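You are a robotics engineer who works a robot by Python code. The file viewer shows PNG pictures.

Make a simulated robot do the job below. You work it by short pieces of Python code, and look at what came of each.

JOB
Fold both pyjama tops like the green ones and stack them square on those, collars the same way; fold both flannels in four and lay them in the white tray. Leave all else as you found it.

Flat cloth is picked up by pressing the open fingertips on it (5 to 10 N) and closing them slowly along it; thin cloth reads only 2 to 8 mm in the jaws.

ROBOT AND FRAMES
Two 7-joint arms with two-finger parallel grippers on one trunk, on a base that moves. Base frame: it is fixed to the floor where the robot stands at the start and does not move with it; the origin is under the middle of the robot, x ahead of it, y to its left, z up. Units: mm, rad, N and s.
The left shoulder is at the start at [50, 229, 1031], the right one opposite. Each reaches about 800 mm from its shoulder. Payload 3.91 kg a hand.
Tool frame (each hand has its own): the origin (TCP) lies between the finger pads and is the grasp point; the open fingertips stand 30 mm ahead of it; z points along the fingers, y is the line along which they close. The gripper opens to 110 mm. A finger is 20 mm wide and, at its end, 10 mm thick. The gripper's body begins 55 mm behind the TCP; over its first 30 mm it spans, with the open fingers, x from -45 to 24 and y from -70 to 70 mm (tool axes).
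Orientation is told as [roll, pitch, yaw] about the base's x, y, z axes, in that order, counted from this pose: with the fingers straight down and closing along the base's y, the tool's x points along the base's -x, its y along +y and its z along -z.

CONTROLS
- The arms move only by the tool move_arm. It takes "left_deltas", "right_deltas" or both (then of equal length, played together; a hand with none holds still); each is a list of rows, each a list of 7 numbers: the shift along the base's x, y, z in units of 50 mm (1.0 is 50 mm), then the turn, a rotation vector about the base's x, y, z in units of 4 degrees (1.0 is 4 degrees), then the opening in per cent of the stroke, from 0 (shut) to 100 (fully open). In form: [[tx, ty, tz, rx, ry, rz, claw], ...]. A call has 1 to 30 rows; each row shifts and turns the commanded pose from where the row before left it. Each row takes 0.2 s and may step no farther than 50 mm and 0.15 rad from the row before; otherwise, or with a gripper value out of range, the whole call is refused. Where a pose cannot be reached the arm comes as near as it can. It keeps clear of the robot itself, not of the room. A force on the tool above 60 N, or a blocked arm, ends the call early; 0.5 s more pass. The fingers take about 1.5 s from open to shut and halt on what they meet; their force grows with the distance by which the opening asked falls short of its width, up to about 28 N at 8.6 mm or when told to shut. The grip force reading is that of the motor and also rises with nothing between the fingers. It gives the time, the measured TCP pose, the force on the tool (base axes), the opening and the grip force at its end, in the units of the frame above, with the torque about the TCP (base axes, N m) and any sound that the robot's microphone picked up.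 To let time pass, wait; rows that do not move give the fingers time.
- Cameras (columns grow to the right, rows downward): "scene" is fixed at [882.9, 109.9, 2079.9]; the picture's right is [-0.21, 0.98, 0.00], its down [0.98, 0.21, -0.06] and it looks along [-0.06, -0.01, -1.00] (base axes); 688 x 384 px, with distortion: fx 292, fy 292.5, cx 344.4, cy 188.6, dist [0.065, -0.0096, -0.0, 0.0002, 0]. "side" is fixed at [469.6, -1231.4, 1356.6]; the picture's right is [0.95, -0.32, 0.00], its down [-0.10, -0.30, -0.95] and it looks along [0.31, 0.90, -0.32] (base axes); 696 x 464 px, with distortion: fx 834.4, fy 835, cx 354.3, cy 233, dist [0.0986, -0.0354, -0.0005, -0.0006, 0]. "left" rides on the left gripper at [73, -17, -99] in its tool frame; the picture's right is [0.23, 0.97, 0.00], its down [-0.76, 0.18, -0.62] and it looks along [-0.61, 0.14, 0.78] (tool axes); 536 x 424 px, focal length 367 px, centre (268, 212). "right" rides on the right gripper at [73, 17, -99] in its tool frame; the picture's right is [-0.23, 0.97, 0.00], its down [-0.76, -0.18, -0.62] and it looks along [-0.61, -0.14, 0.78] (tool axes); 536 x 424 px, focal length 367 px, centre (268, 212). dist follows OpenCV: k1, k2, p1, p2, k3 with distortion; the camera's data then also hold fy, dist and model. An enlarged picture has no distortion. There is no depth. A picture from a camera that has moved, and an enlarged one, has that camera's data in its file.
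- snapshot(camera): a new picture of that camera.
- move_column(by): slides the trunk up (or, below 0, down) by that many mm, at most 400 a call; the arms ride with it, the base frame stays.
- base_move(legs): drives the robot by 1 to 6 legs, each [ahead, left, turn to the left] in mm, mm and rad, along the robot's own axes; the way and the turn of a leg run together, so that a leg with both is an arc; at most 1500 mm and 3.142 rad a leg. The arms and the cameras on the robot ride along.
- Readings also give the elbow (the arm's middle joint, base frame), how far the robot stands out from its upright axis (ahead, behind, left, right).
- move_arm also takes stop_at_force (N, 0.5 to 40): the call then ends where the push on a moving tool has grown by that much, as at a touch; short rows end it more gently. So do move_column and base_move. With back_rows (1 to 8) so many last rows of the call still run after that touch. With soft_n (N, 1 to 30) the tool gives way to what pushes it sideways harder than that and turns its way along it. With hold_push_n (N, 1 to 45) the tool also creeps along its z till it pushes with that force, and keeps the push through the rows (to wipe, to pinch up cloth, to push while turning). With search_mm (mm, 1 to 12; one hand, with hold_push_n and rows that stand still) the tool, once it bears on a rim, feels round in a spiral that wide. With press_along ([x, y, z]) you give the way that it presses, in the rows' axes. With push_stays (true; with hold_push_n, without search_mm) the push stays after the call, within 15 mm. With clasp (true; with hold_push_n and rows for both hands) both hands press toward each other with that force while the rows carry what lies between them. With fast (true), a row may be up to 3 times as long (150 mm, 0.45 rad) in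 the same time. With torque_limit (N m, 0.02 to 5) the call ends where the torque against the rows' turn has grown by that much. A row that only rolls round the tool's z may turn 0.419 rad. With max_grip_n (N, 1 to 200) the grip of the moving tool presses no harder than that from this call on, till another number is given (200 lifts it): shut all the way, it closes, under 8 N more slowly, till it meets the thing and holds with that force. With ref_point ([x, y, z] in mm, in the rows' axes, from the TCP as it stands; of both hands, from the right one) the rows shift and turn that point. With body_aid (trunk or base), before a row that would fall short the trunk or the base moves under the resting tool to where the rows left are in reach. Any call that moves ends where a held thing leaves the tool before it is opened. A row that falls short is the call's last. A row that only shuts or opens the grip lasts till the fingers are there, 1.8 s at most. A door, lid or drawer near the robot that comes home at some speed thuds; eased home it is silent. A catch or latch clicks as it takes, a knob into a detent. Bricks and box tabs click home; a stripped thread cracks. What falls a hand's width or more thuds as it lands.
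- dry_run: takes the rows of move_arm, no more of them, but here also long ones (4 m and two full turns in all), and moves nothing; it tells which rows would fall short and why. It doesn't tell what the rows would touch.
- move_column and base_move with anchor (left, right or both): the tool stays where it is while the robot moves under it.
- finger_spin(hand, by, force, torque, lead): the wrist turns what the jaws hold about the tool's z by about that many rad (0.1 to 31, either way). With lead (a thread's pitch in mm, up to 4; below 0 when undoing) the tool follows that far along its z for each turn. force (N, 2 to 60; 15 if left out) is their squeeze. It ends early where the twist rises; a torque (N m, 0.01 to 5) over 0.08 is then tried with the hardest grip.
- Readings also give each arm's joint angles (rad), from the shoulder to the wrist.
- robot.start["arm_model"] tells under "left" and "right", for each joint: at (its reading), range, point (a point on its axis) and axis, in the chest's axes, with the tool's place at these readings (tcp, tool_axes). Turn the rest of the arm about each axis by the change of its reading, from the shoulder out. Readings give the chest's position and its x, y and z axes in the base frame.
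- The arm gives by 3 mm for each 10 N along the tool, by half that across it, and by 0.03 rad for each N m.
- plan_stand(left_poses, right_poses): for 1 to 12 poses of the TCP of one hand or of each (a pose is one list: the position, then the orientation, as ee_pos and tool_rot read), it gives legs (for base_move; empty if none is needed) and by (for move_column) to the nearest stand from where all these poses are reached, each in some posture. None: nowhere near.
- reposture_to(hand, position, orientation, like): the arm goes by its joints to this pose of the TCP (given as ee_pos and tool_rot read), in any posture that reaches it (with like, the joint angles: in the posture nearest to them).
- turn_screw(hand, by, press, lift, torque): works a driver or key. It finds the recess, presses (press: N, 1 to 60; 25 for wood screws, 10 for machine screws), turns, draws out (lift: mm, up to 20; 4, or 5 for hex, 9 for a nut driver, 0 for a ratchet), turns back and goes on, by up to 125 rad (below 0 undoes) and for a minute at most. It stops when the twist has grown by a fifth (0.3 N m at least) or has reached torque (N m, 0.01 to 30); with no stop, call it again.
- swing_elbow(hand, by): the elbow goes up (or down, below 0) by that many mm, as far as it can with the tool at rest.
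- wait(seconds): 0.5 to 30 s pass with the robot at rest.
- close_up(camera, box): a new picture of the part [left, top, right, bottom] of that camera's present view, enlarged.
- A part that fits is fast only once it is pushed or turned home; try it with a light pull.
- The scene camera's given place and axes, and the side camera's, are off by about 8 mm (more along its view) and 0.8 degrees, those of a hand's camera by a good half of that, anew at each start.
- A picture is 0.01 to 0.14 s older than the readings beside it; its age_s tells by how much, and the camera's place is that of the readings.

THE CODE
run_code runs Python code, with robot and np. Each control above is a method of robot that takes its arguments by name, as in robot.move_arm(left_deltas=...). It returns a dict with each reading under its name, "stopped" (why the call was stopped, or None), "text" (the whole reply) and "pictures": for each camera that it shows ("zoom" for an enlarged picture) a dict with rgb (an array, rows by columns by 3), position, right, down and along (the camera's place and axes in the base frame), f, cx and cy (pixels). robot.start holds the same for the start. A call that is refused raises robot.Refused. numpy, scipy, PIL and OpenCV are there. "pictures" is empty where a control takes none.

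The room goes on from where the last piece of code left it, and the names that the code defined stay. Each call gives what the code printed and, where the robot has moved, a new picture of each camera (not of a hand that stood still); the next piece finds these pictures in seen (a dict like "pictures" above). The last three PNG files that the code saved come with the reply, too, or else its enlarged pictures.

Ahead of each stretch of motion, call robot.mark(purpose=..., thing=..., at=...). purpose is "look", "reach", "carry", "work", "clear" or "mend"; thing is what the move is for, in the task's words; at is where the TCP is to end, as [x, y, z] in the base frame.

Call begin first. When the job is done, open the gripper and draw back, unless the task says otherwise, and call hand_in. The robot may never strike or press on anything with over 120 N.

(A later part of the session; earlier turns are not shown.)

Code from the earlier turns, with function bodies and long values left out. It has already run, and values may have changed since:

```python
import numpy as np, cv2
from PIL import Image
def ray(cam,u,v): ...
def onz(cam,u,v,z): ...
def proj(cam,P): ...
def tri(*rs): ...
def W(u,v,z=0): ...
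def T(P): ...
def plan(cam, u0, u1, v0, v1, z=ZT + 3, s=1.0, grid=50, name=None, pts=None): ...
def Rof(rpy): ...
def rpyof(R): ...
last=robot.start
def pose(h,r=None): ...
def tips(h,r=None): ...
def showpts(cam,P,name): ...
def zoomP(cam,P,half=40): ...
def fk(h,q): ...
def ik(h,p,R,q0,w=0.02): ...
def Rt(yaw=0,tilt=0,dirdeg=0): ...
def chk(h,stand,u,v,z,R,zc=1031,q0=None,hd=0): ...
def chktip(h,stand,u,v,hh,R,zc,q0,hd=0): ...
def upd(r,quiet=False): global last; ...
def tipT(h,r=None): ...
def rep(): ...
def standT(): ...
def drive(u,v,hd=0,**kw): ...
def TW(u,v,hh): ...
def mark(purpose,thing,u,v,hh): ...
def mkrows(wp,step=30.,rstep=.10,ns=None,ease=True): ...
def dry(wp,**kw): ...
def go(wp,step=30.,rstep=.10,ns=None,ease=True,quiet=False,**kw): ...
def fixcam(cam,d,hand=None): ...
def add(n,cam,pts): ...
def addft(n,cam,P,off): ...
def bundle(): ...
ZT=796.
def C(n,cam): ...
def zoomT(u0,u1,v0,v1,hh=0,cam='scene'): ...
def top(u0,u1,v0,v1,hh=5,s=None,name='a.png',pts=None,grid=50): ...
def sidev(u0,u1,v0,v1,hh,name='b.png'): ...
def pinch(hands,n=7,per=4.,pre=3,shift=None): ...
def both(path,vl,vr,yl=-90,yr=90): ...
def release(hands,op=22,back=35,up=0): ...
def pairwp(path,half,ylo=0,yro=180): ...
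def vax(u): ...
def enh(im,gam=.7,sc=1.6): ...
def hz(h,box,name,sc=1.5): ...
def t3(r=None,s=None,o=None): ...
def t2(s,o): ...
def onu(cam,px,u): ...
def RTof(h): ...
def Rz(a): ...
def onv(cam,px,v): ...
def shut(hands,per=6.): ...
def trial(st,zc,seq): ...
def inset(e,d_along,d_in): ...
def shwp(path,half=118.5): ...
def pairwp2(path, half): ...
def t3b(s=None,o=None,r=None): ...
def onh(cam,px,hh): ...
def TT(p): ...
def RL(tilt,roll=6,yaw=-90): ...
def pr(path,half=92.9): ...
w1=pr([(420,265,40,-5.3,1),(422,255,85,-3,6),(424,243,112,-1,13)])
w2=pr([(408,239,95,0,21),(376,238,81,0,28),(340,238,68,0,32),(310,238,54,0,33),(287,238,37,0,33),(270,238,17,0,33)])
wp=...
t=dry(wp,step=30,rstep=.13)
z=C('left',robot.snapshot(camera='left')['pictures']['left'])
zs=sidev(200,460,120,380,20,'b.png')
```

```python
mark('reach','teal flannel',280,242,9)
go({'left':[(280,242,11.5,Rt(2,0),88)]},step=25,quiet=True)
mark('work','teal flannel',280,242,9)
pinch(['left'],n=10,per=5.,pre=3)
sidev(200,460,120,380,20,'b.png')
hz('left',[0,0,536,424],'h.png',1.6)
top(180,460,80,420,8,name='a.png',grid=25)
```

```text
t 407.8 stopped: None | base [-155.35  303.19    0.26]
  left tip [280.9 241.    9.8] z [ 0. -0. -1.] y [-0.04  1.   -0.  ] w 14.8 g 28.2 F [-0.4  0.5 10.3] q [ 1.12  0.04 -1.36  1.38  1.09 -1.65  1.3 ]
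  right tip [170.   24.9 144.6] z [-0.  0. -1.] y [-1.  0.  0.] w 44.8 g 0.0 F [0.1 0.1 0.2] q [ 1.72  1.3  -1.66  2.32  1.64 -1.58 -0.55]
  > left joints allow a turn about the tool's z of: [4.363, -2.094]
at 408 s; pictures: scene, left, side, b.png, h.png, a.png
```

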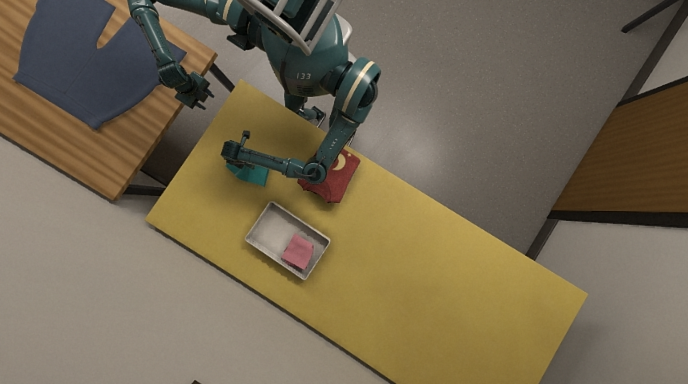

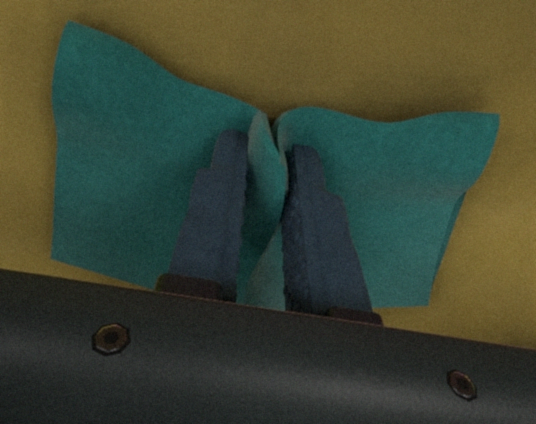

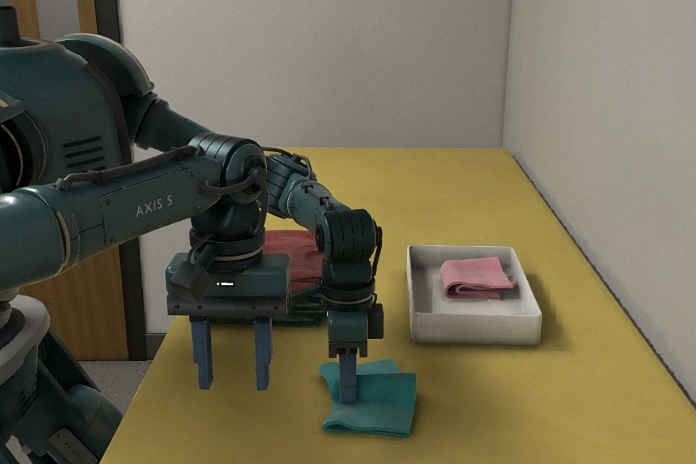

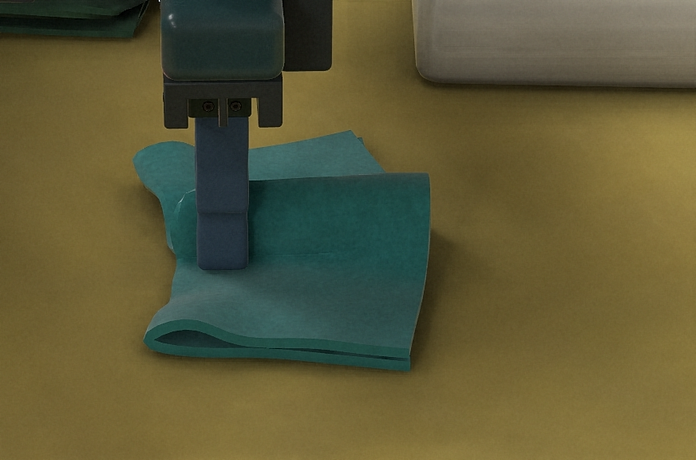

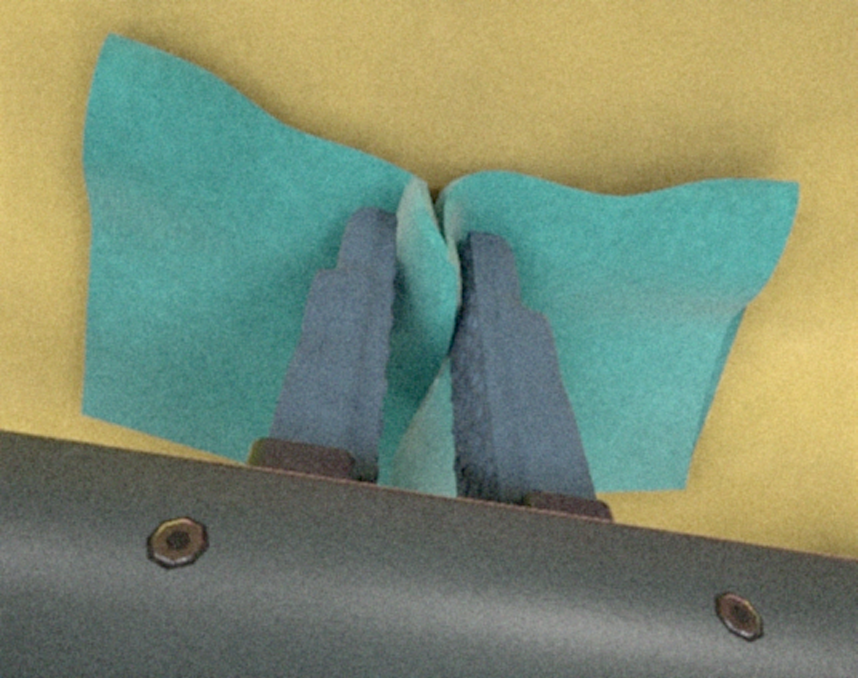

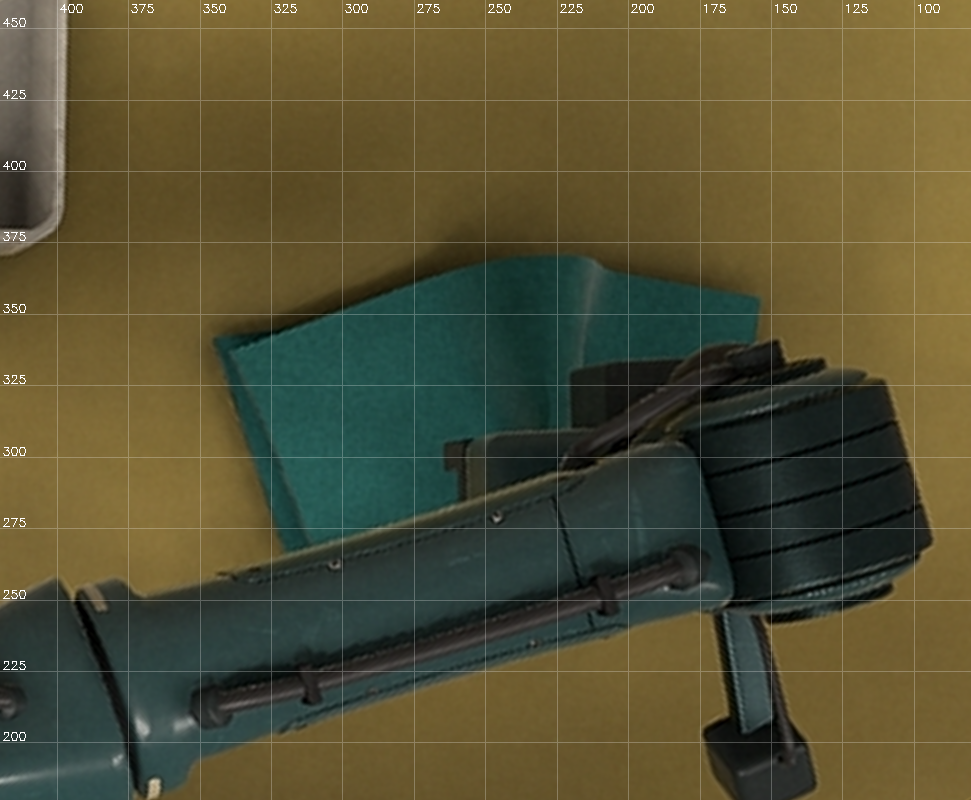

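```python
wp={'left':[(282,241,45,RL(0,1,2),None),(295,247,95,RL(-2,5,2),None),(365,295,128,RL(-8,10,1),None),(430,350,125,RL(-14,12,0),None)]}
t=dry(wp,step=27)
if 'every row is in reach' in t:
    mark('carry','teal flannel',430,350,125)
    go(wp,step=27)
    sidev(360,580,290,420,90,'b.png')
    hz('left',[0,0,536,424],'h.png',1.6)
    top(330,620,250,620,80,name='a.png',grid=25)
```

```text
11 rows: every row is in reach
t 410.4 stopped: None | base [-155.35  303.19    0.26]
  left tip [428.9 350.7 119.1] z [ 0.21 -0.23 -0.95] y [ 0.    0.97 -0.24] w 9.9 g 27.2 F [ 0.3 -0.1 -0.1] q [ 1.25  0.33 -1.11  1.32  1.17 -1.51  0.89]
  right tip [170.6  24.8 144.4] z [-0.  0. -1.] y [-1.  0.  0.] w 44.8 g 0.0 F [-0.1  0.5  0. ] q [ 1.72  1.3  -1.66  2.32  1.64 -1.59 -0.55]
  > left joints allow a turn about the tool's z of: [3.84, -2.793]
at 411 s; pictures: scene, left, side, b.png, h.png, a.png
```

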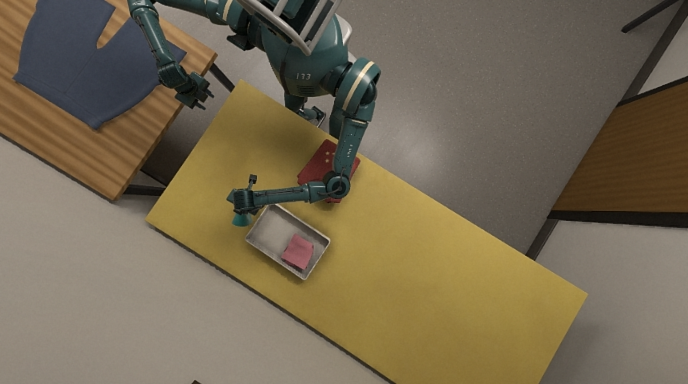

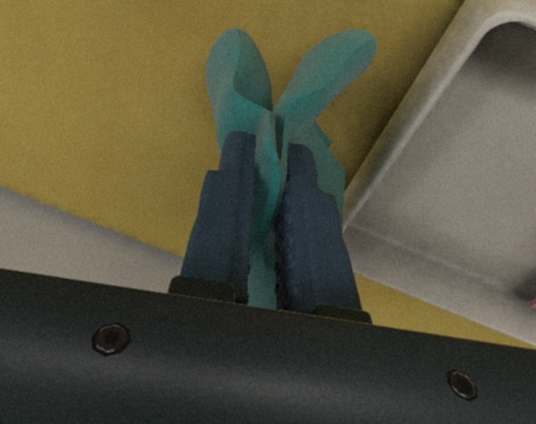

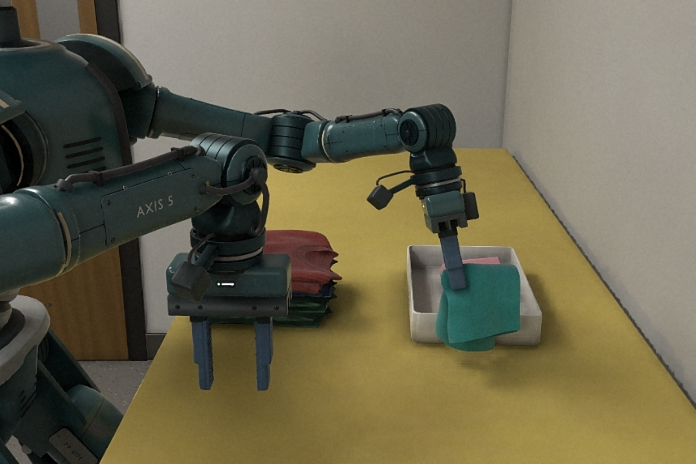

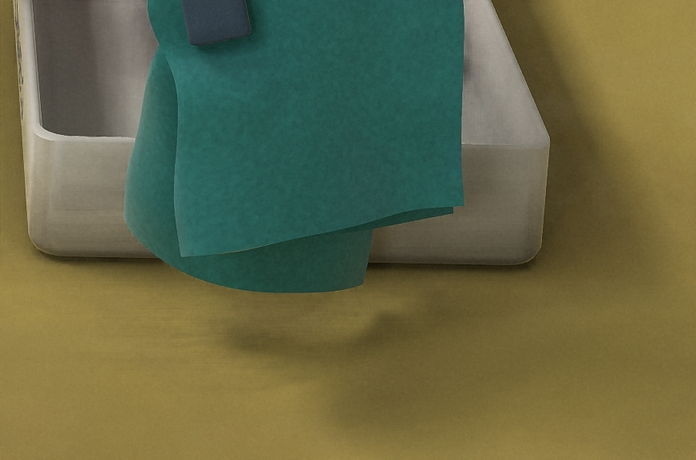

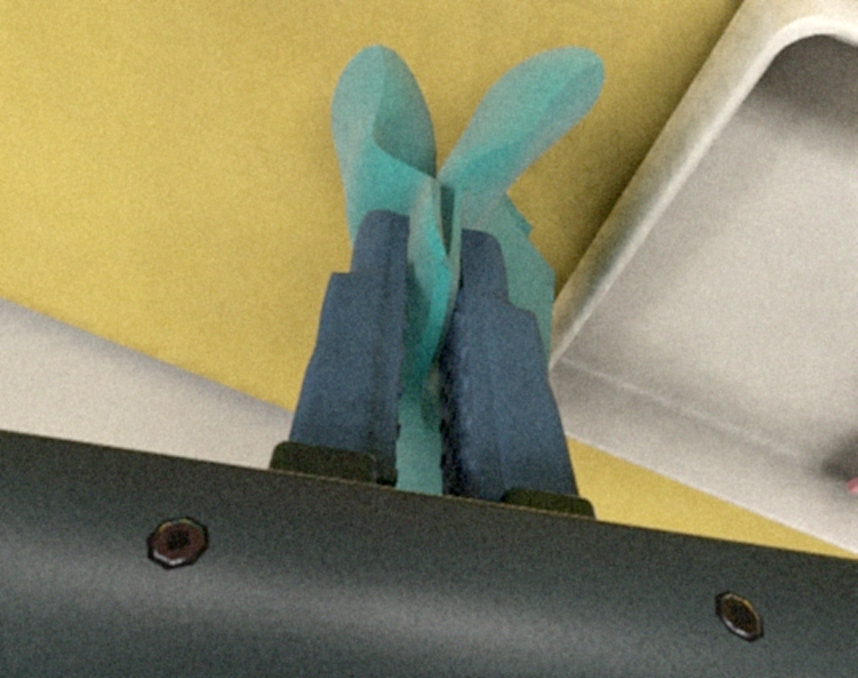

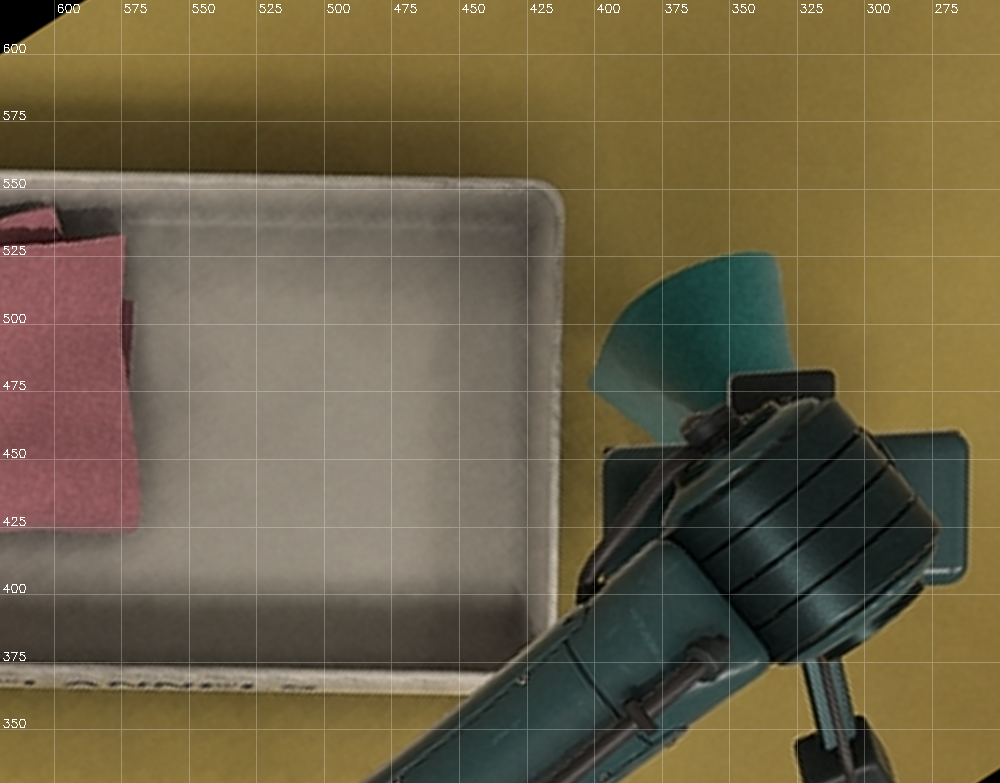

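```python
zs=sidev(360,580,290,420,90,'b.png')
z=C('left',robot.snapshot(camera='left')['pictures']['left'])
for nm,a,b in [('leadFold',(125,218),(374,38)),('trailFold',(182,256),(236,29)),('leadOpen?',(364,285),(343,178)),('leadOpen2?',(364,285),(331,146))]:
    p,e=tri(ray(zs,*a),ray(z,*b));print(nm,TT(p),np.round(e,1))
for vv in (330,350,370,390): print(vv,'leadOpen',np.round(onv(zs,(364,285),vv)),'hemmid',np.round(onv(zs,(280,292),vv)),'trOpen',np.round(onv(zs,(464,205),vv)))
zt=zoomT(400,560,300,440,60);Image.fromarray(enh(zt['rgb'],sc=1.4)).save('a.png')
hz('left',[180,10,420,260],'h.png',1.8)
```

```text
leadFold [402.6 376.9  35. ] [0.6 0.6]
trailFold [415.9 313.4  51. ] [0.2 0.2]
leadOpen? [500.9 399.1   6.5] [11.2 11.2]
leadOpen2? [491.  383.8   6.3] [0.7 0.7]
330 leadOpen [481. 330.  33.] hemmid [452. 330.  30.] trOpen [514. 330.  64.]
350 leadOpen [485. 350.  23.] hemmid [455. 350.  20.] trOpen [518. 350.  54.]
370 leadOpen [488. 370.  13.] hemmid [458. 370.   9.] trOpen [522. 370.  45.]
390 leadOpen [492. 390.   3.] hemmid [461. 390.  -1.] trOpen [526. 390.  35.]
at 411 s; pictures: b.png, a.png, h.png
```

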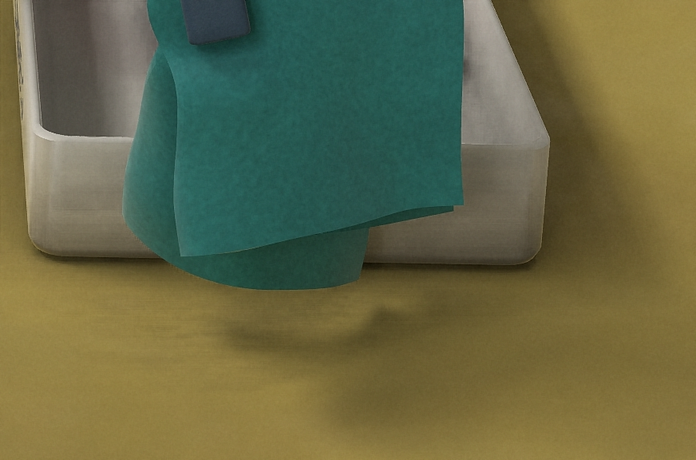

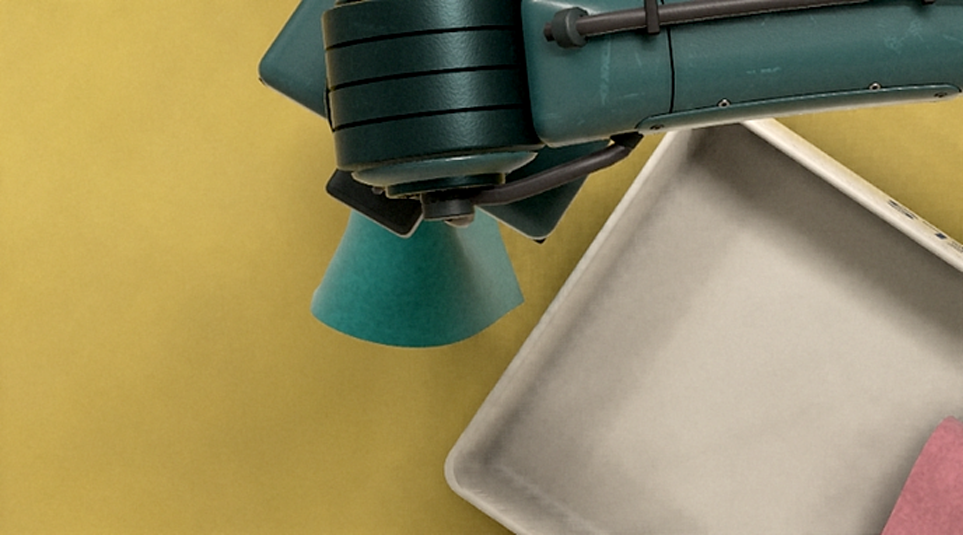

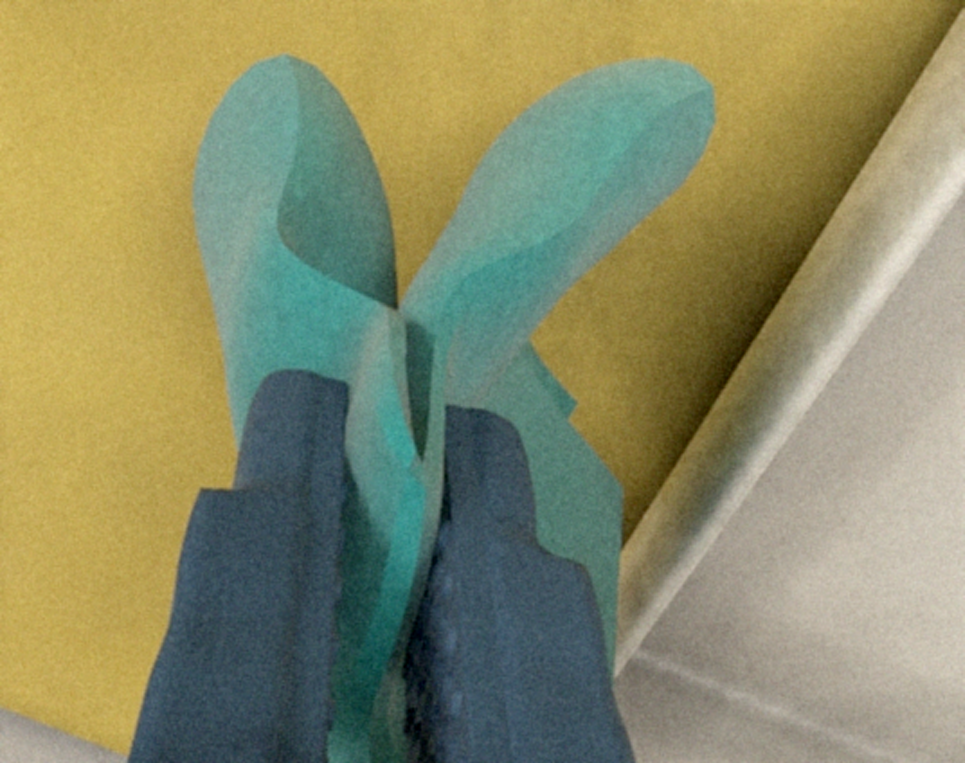

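```python
wp={'left':[(385,315,116,RL(-14,11,0),None),(325,265,98,RL(-18,10,0),None),(290,222,76,RL(-24,8,0),None),(285,214,66,RL(-25,7,0),None)]}
t=dry(wp,step=26)
if 'every row is in reach' in t:
    mark('mend','teal flannel',285,214,66)
    go(wp,step=26)
    sidev(220,440,140,330,35,'b.png')
    hz('left',[0,0,536,424],'h.png',1.6)
    top(180,460,80,420,20,name='a.png',grid=25)
```

```text
10 rows: every row is in reach
t 413.7 stopped: None | base [-155.35  303.19    0.26]
  left tip [284.  213.5  66.7] z [ 0.12 -0.42 -0.9 ] y [ 0.    0.91 -0.42] w 9.9 g 26.8 F [0.1 0.3 0.3] q [ 1.02  0.22 -1.18  1.68  1.06 -1.4   1.3 ]
  right tip [170.6  24.8 144.4] z [-0.  0. -1.] y [-1.  0.  0.] w 44.8 g 0.1 F [0.2 0.1 0. ] q [ 1.72  1.3  -1.66  2.32  1.64 -1.59 -0.55]
  > left joints allow a turn about the tool's z of: [4.363, -2.269]
at 414 s; pictures: scene, left, side, b.png, h.png, a.png
```

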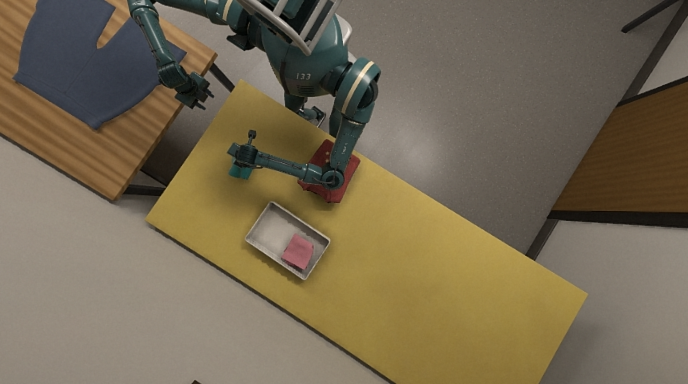

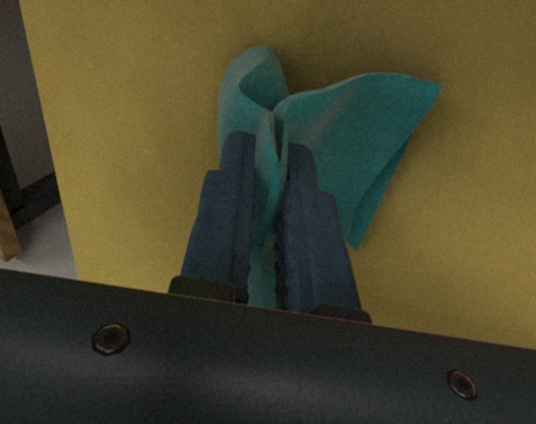

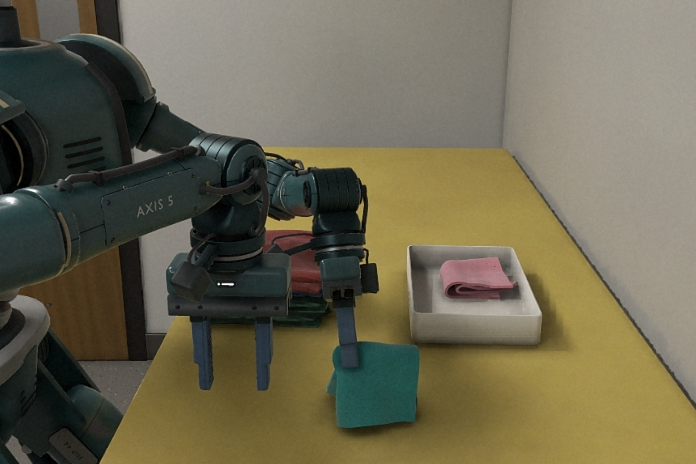

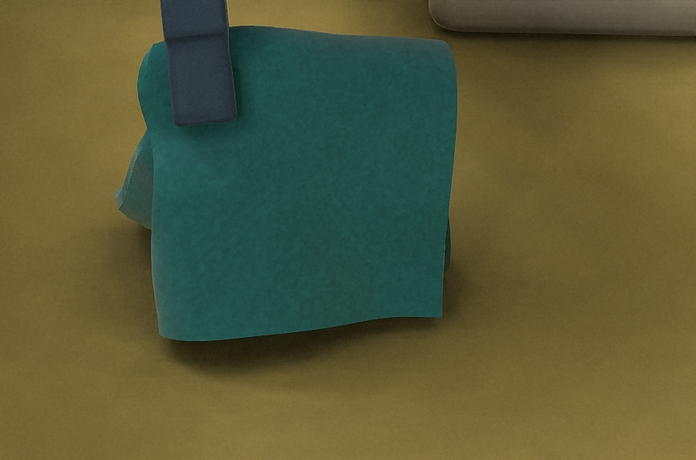

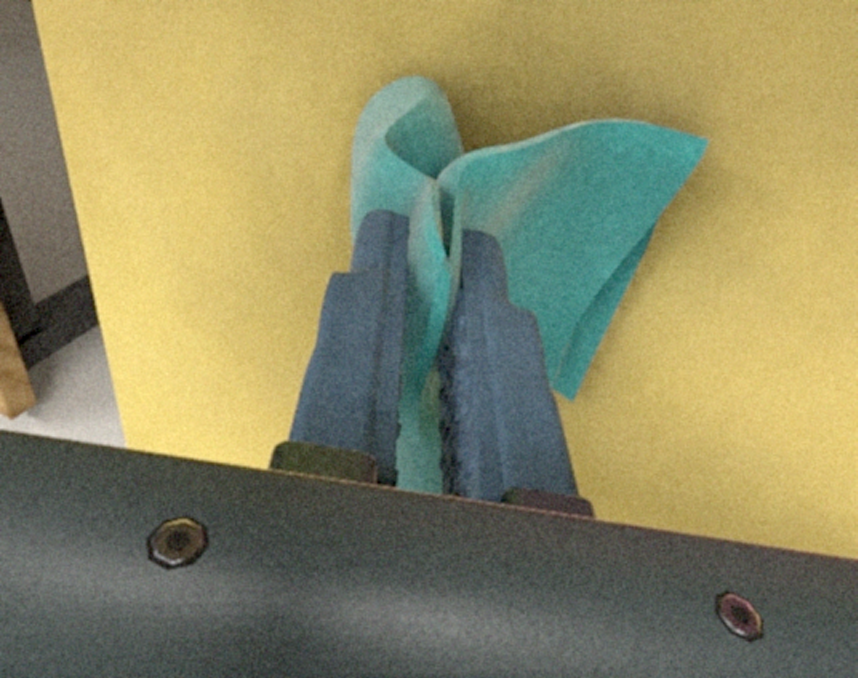

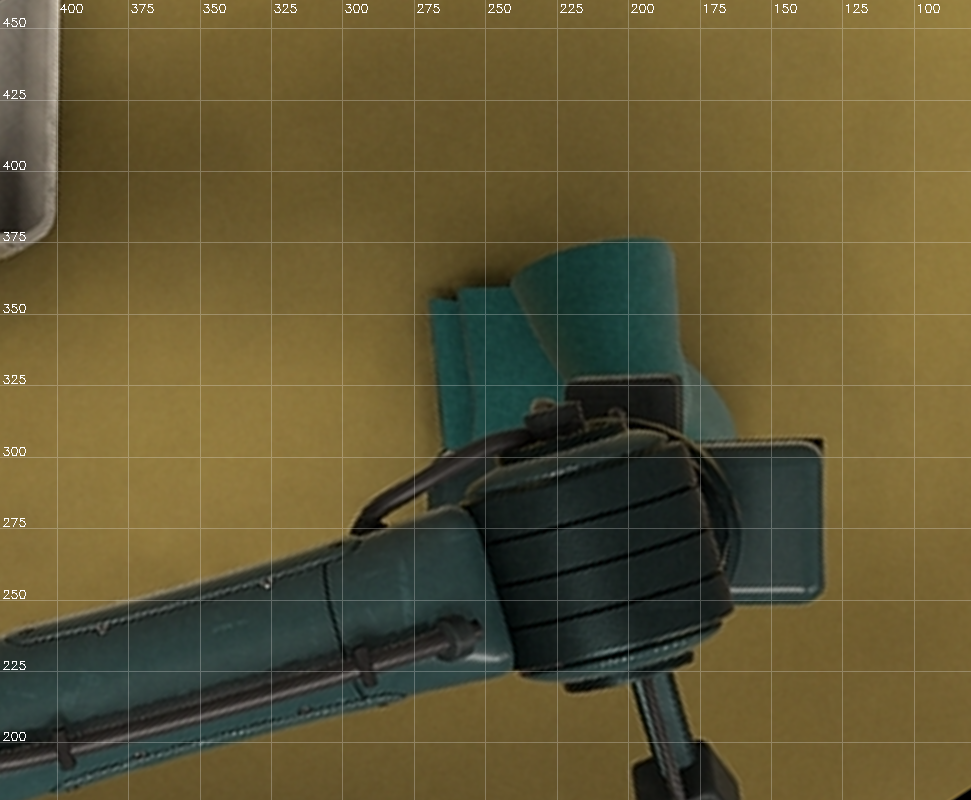

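```python
wp={'left':[(284,226,56,RL(-25,6,0),None),(283,241,40,RL(-20,4,0),None),(282,250,25,RL(-10,2,0),None),(281,252,16,RL(0,0,0),None)]}
t=dry(wp,step=12)
if 'every row is in reach' in t:
    mark('mend','teal flannel',281,252,16)
    go(wp,step=12)
    sidev(200,460,120,380,20,'b.png')
    hz('left',[0,0,536,424],'h.png',1.6)
    top(180,460,80,420,10,name='a.png',grid=25)
```

```text
8 rows: every row is in reach
t 419.7 stopped: None | base [-155.35  303.19    0.26]
  left tip [283.  249.3  25.1] z [ 0.01 -0.02 -1.  ] y [-0.    1.   -0.02] w 10.3 g 27.7 F [ 1.8 -3.5 17.4] q [ 1.13  0.07 -1.34  1.43  1.1  -1.67  1.28]
  right tip [169.6  24.7 144.2] z [-0.  0. -1.] y [-1.  0.  0.] w 44.8 g 0.1 F [-0.1  0.2  0.1] q [ 1.72  1.3  -1.66  2.32  1.64 -1.58 -0.55]
  > left joints allow a turn about the tool's z of: [4.363, -2.094]
at 420 s; pictures: scene, left, side, b.png, h.png, a.png
```

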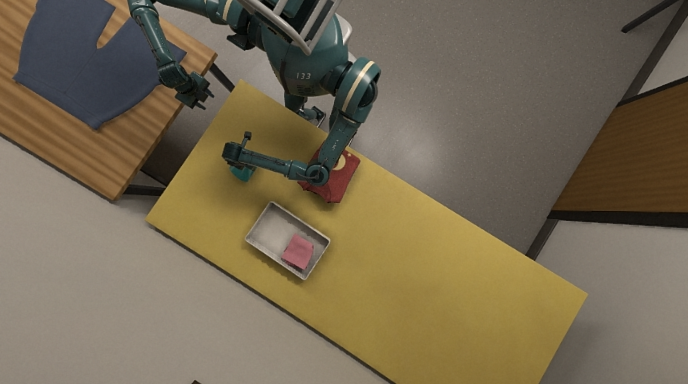

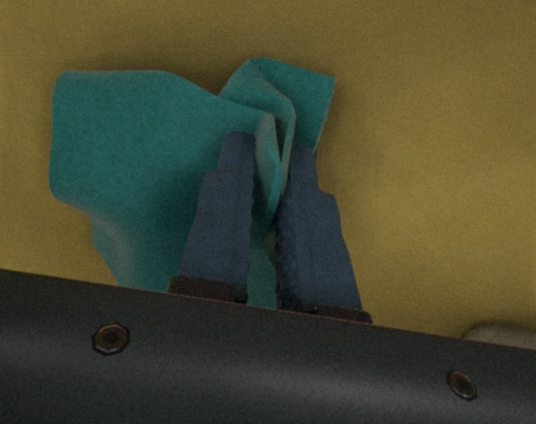

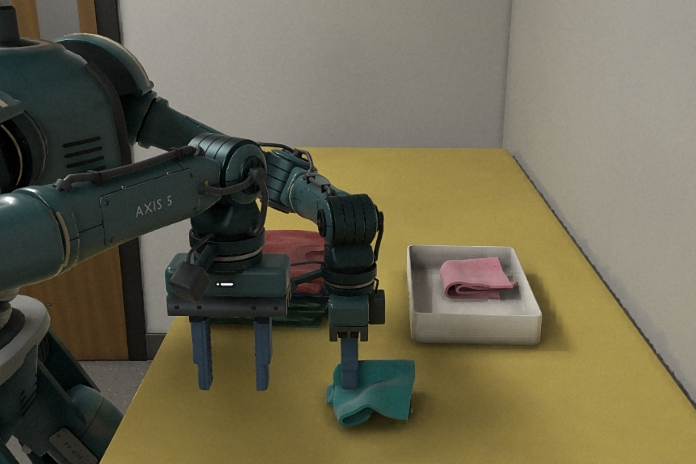

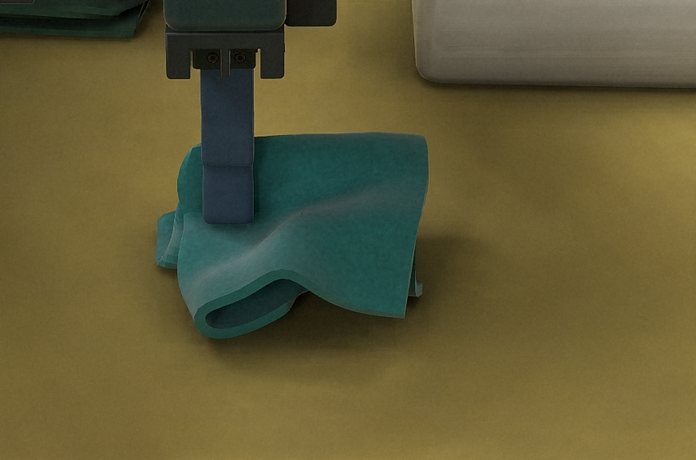

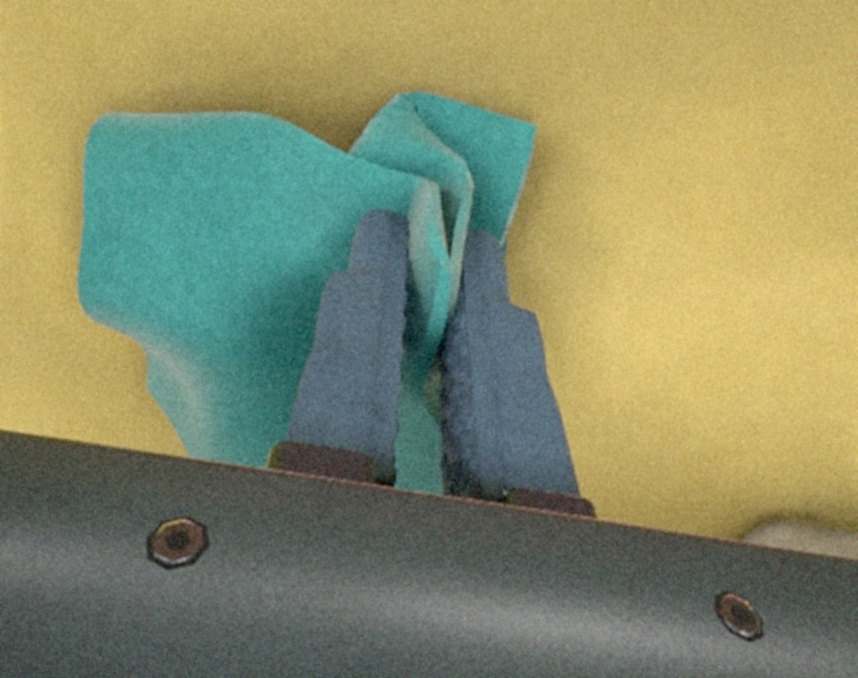

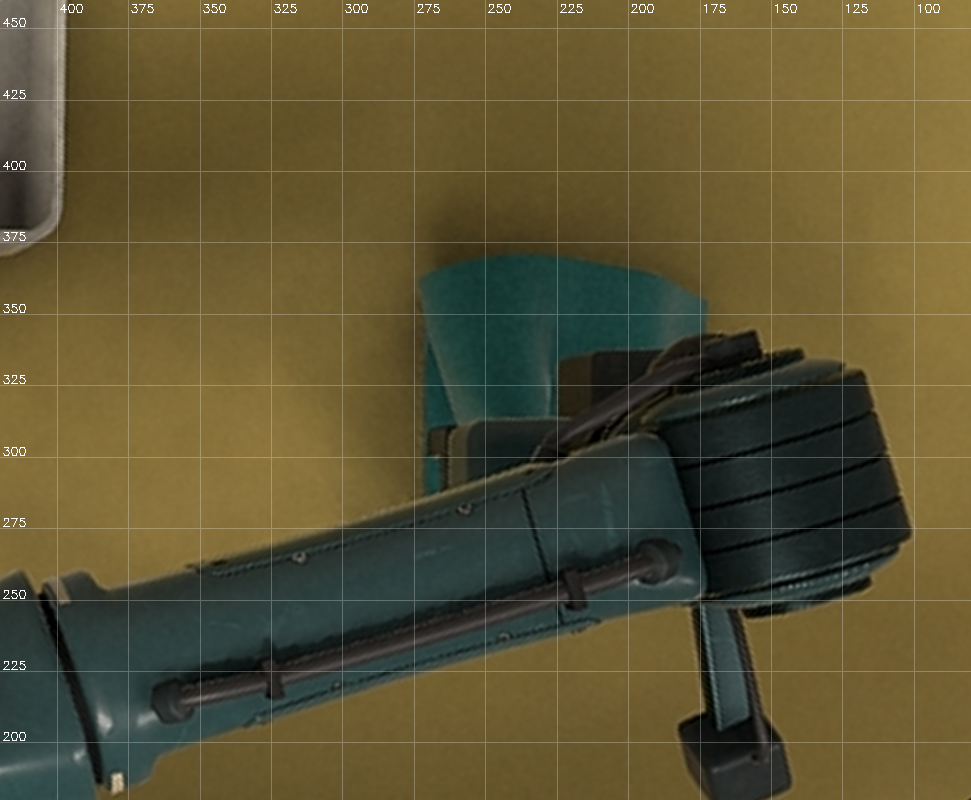

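```python
wp={'left':[(283,243,36,RL(-12,2,0),None),(283,210,38,RL(-28,3,0),None),(283,168,29,RL(-28,2,0),None)]}
t=dry(wp,step=16)
if 'every row is in reach' in t:
    mark('mend','teal flannel',283,168,29)
    go(wp,step=16)
    sidev(200,460,70,330,20,'b.png')
    hz('left',[0,0,536,424],'h.png',1.6)
    top(180,460,40,380,10,name='a.png',grid=25)
```

```text
9 rows: every row is in reach
t 421.8 stopped: None | base [-155.35  303.19    0.26]
  left tip [282.6 171.1  22.1] z [ 0.03 -0.45 -0.89] y [ 0.    0.89 -0.45] w 9.7 g 26.9 F [0.1 2.2 6.7] q [ 0.97  0.09 -1.21  1.46  1.07 -1.31  1.2 ]
  right tip [170.   24.9 144.5] z [-0.  0. -1.] y [-1.  0.  0.] w 44.8 g 0.1 F [0.  0.2 0.2] q [ 1.72  1.3  -1.66  2.32  1.64 -1.58 -0.55]
  > left joints allow a turn about the tool's z of: [4.189, -2.269]
at 422 s; pictures: scene, left, side, b.png, h.png, a.png
```

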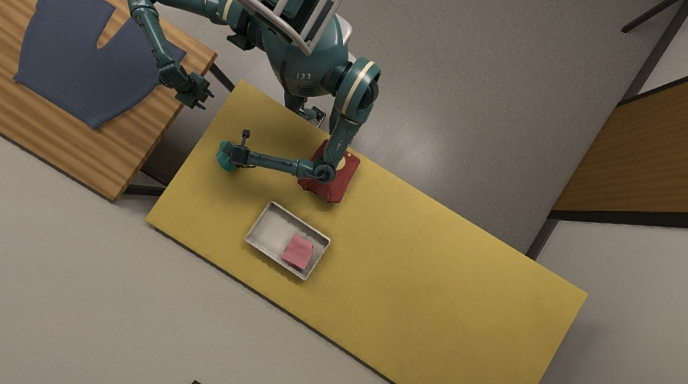

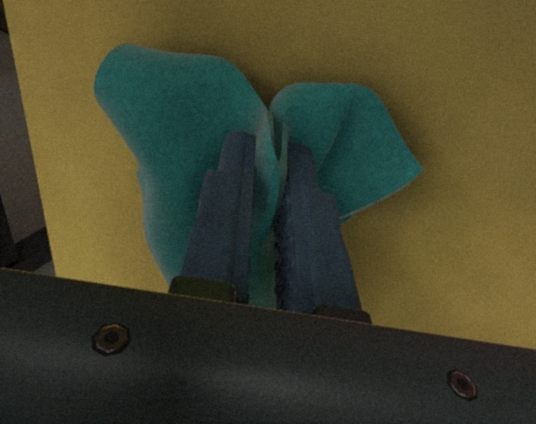

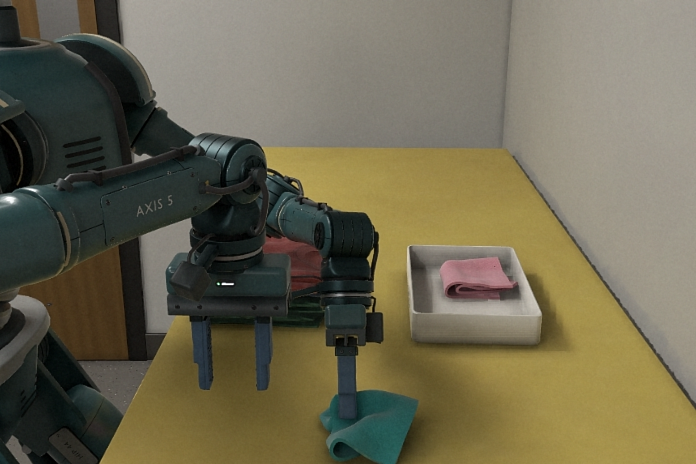

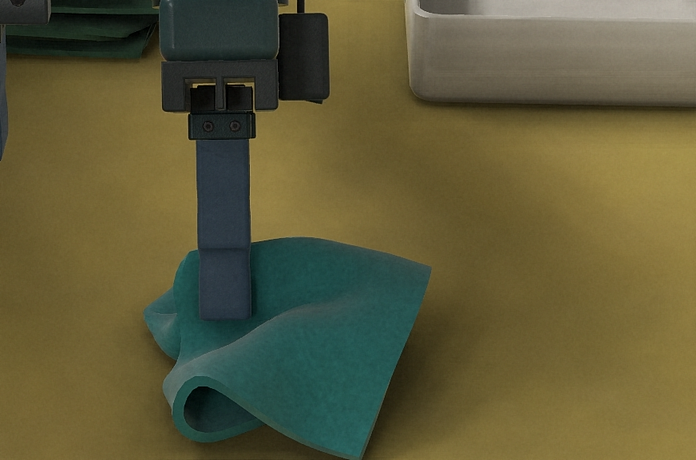

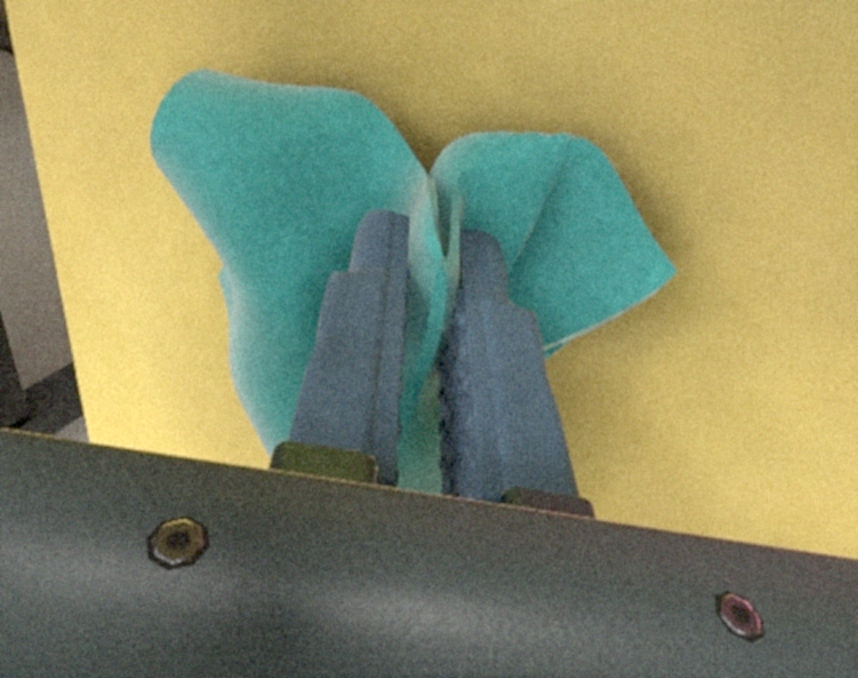

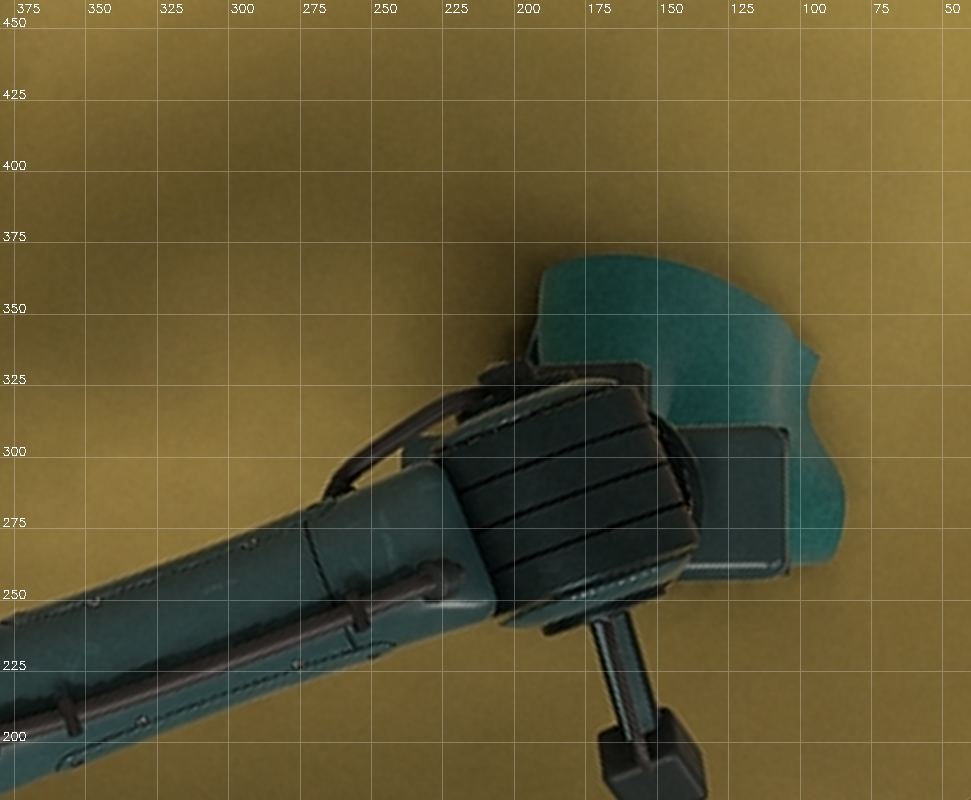

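```python
mark('mend','teal flannel',275,270,90)
wp=release(['left'],44,45)
wp['left']+= [(280,235,92,Rt(-40,10,-90),46),(275,285,95,Rt(-90,0),46)]
t=dry(wp,step=30,rstep=.13)
if 'every row is in reach' in t:
    go(wp,step=30,rstep=.13)
    sidev(200,440,60,300,20,'b.png')
    hz('left',[0,0,536,424],'h.png',1.6)
    top(180,440,40,340,10,name='a.png',grid=25)
```

```text
16 rows: every row is in reach
t 427.7 stopped: None | base [-155.35  303.19    0.26]
  left tip [275.1 286.7  87.7] z [-0.01  0.   -1.  ] y [ 1.    0.01 -0.01] w 46.7 g 0.1 F [ 0.5 -0.1  0.2] q [ 1.32  0.19 -1.38  1.58  1.33 -1.72 -0.22]
  right tip [170.3  25.  144.2] z [-0.  0. -1.] y [-1.  0.  0.] w 44.8 g 0.0 F [-0.1  0.3 -0.2] q [ 1.72  1.3  -1.66  2.32  1.64 -1.58 -0.55]
  > left joints allow a turn about the tool's z of: [2.793, -3.316]
at 428 s; pictures: scene, left, side, b.png, h.png, a.png
```

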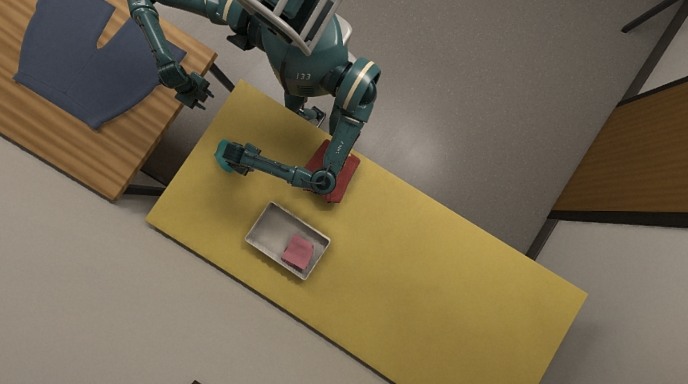

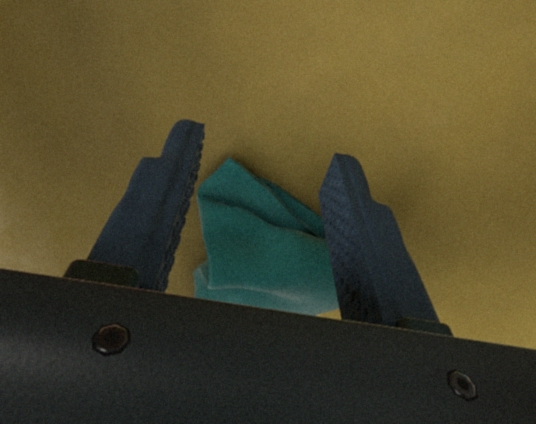

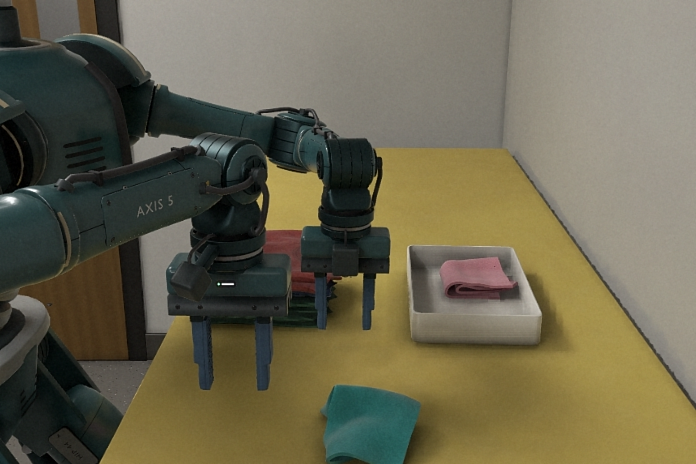

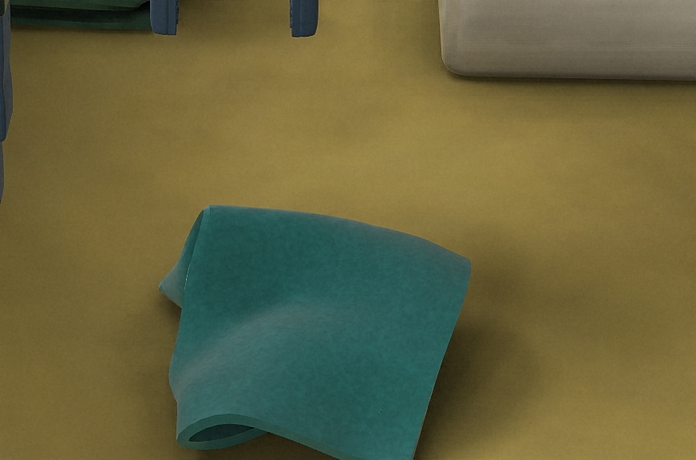

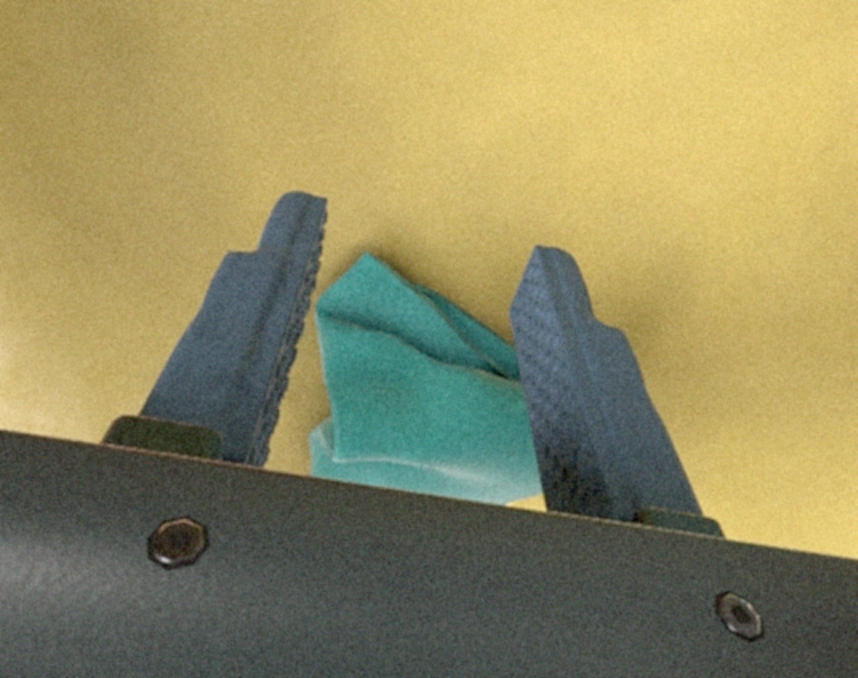

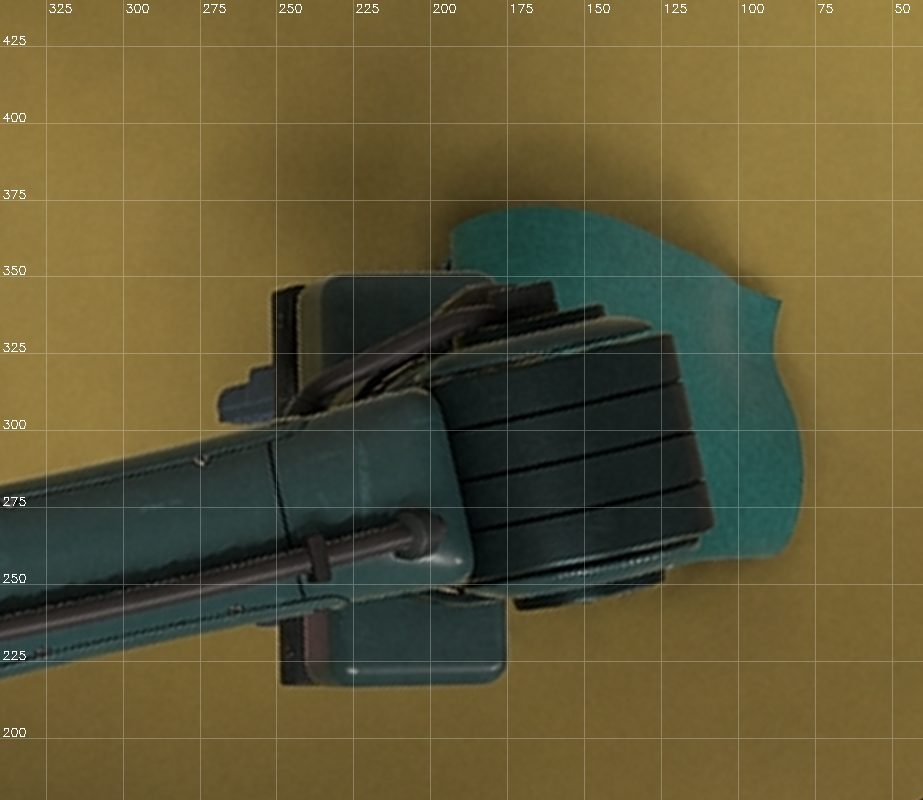

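```python
zl=hz('left',[170,130,370,330],'h.png',1.8)
zr=hz('right',[60,120,300,330],'r.png',1.8)
z=C('left',robot.snapshot(camera='left')['pictures']['left'])
zs=sidev(200,440,60,300,20,'b.png')
for nm,px in dict(corner=(230,158),k=(198,194),hem1=(265,181),hem2=(323,218)).items(): print(nm,[TT(onz(z,*px,ZT+hh)) for hh in (5,12)])
p,e=tri(ray(z,198,195),ray(zs,160,289));print('k',TT(p),e)
p,e=tri(ray(z,210,288),ray(zs,208,207));print('ridge',TT(p),e)
for nm,px in dict(loopbot=(205,449),loopL=(177,438),looptop=(225,414),open=(413,459)).items(): print(nm,[np.round(onv(zs,px,vv)) for vv in (85,95,105)])
```

```text
corner [array([263.5, 239.3,   5. ]), array([263.4, 243.4,  12. ])]
k [array([247.4, 206. ,   5. ]), array([247.8, 211.2,  12. ])]
hem1 [array([289.3, 228. ,   5. ]), array([288.4, 232.5,  12. ])]
hem2 [array([337.2, 208. ,   5. ]), array([334.6, 213.1,  12. ])]
k [246.9 206.2   6.4] [np.float64(0.641576091852051), np.float64(0.6415760918518567)]
ridge [267.4 177.4  60. ] [np.float64(0.40533940248908407), np.float64(0.4053394024891228)]
loopbot [array([269.,  85.,  14.]), array([269.,  95.,   7.]), array([268., 105.,  -0.])]
loopL [array([259.,  85.,  18.]), array([259.,  95.,  11.]), array([258., 105.,   5.])]
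looptop [array([276.,  85.,  28.]), array([276.,  95.,  22.]), array([276., 105.,  15.])]
open [array([344.,  85.,  11.]), array([345.,  95.,   4.]), array([345., 105.,  -3.])]
at 428 s; pictures: h.png, r.png, b.png
```

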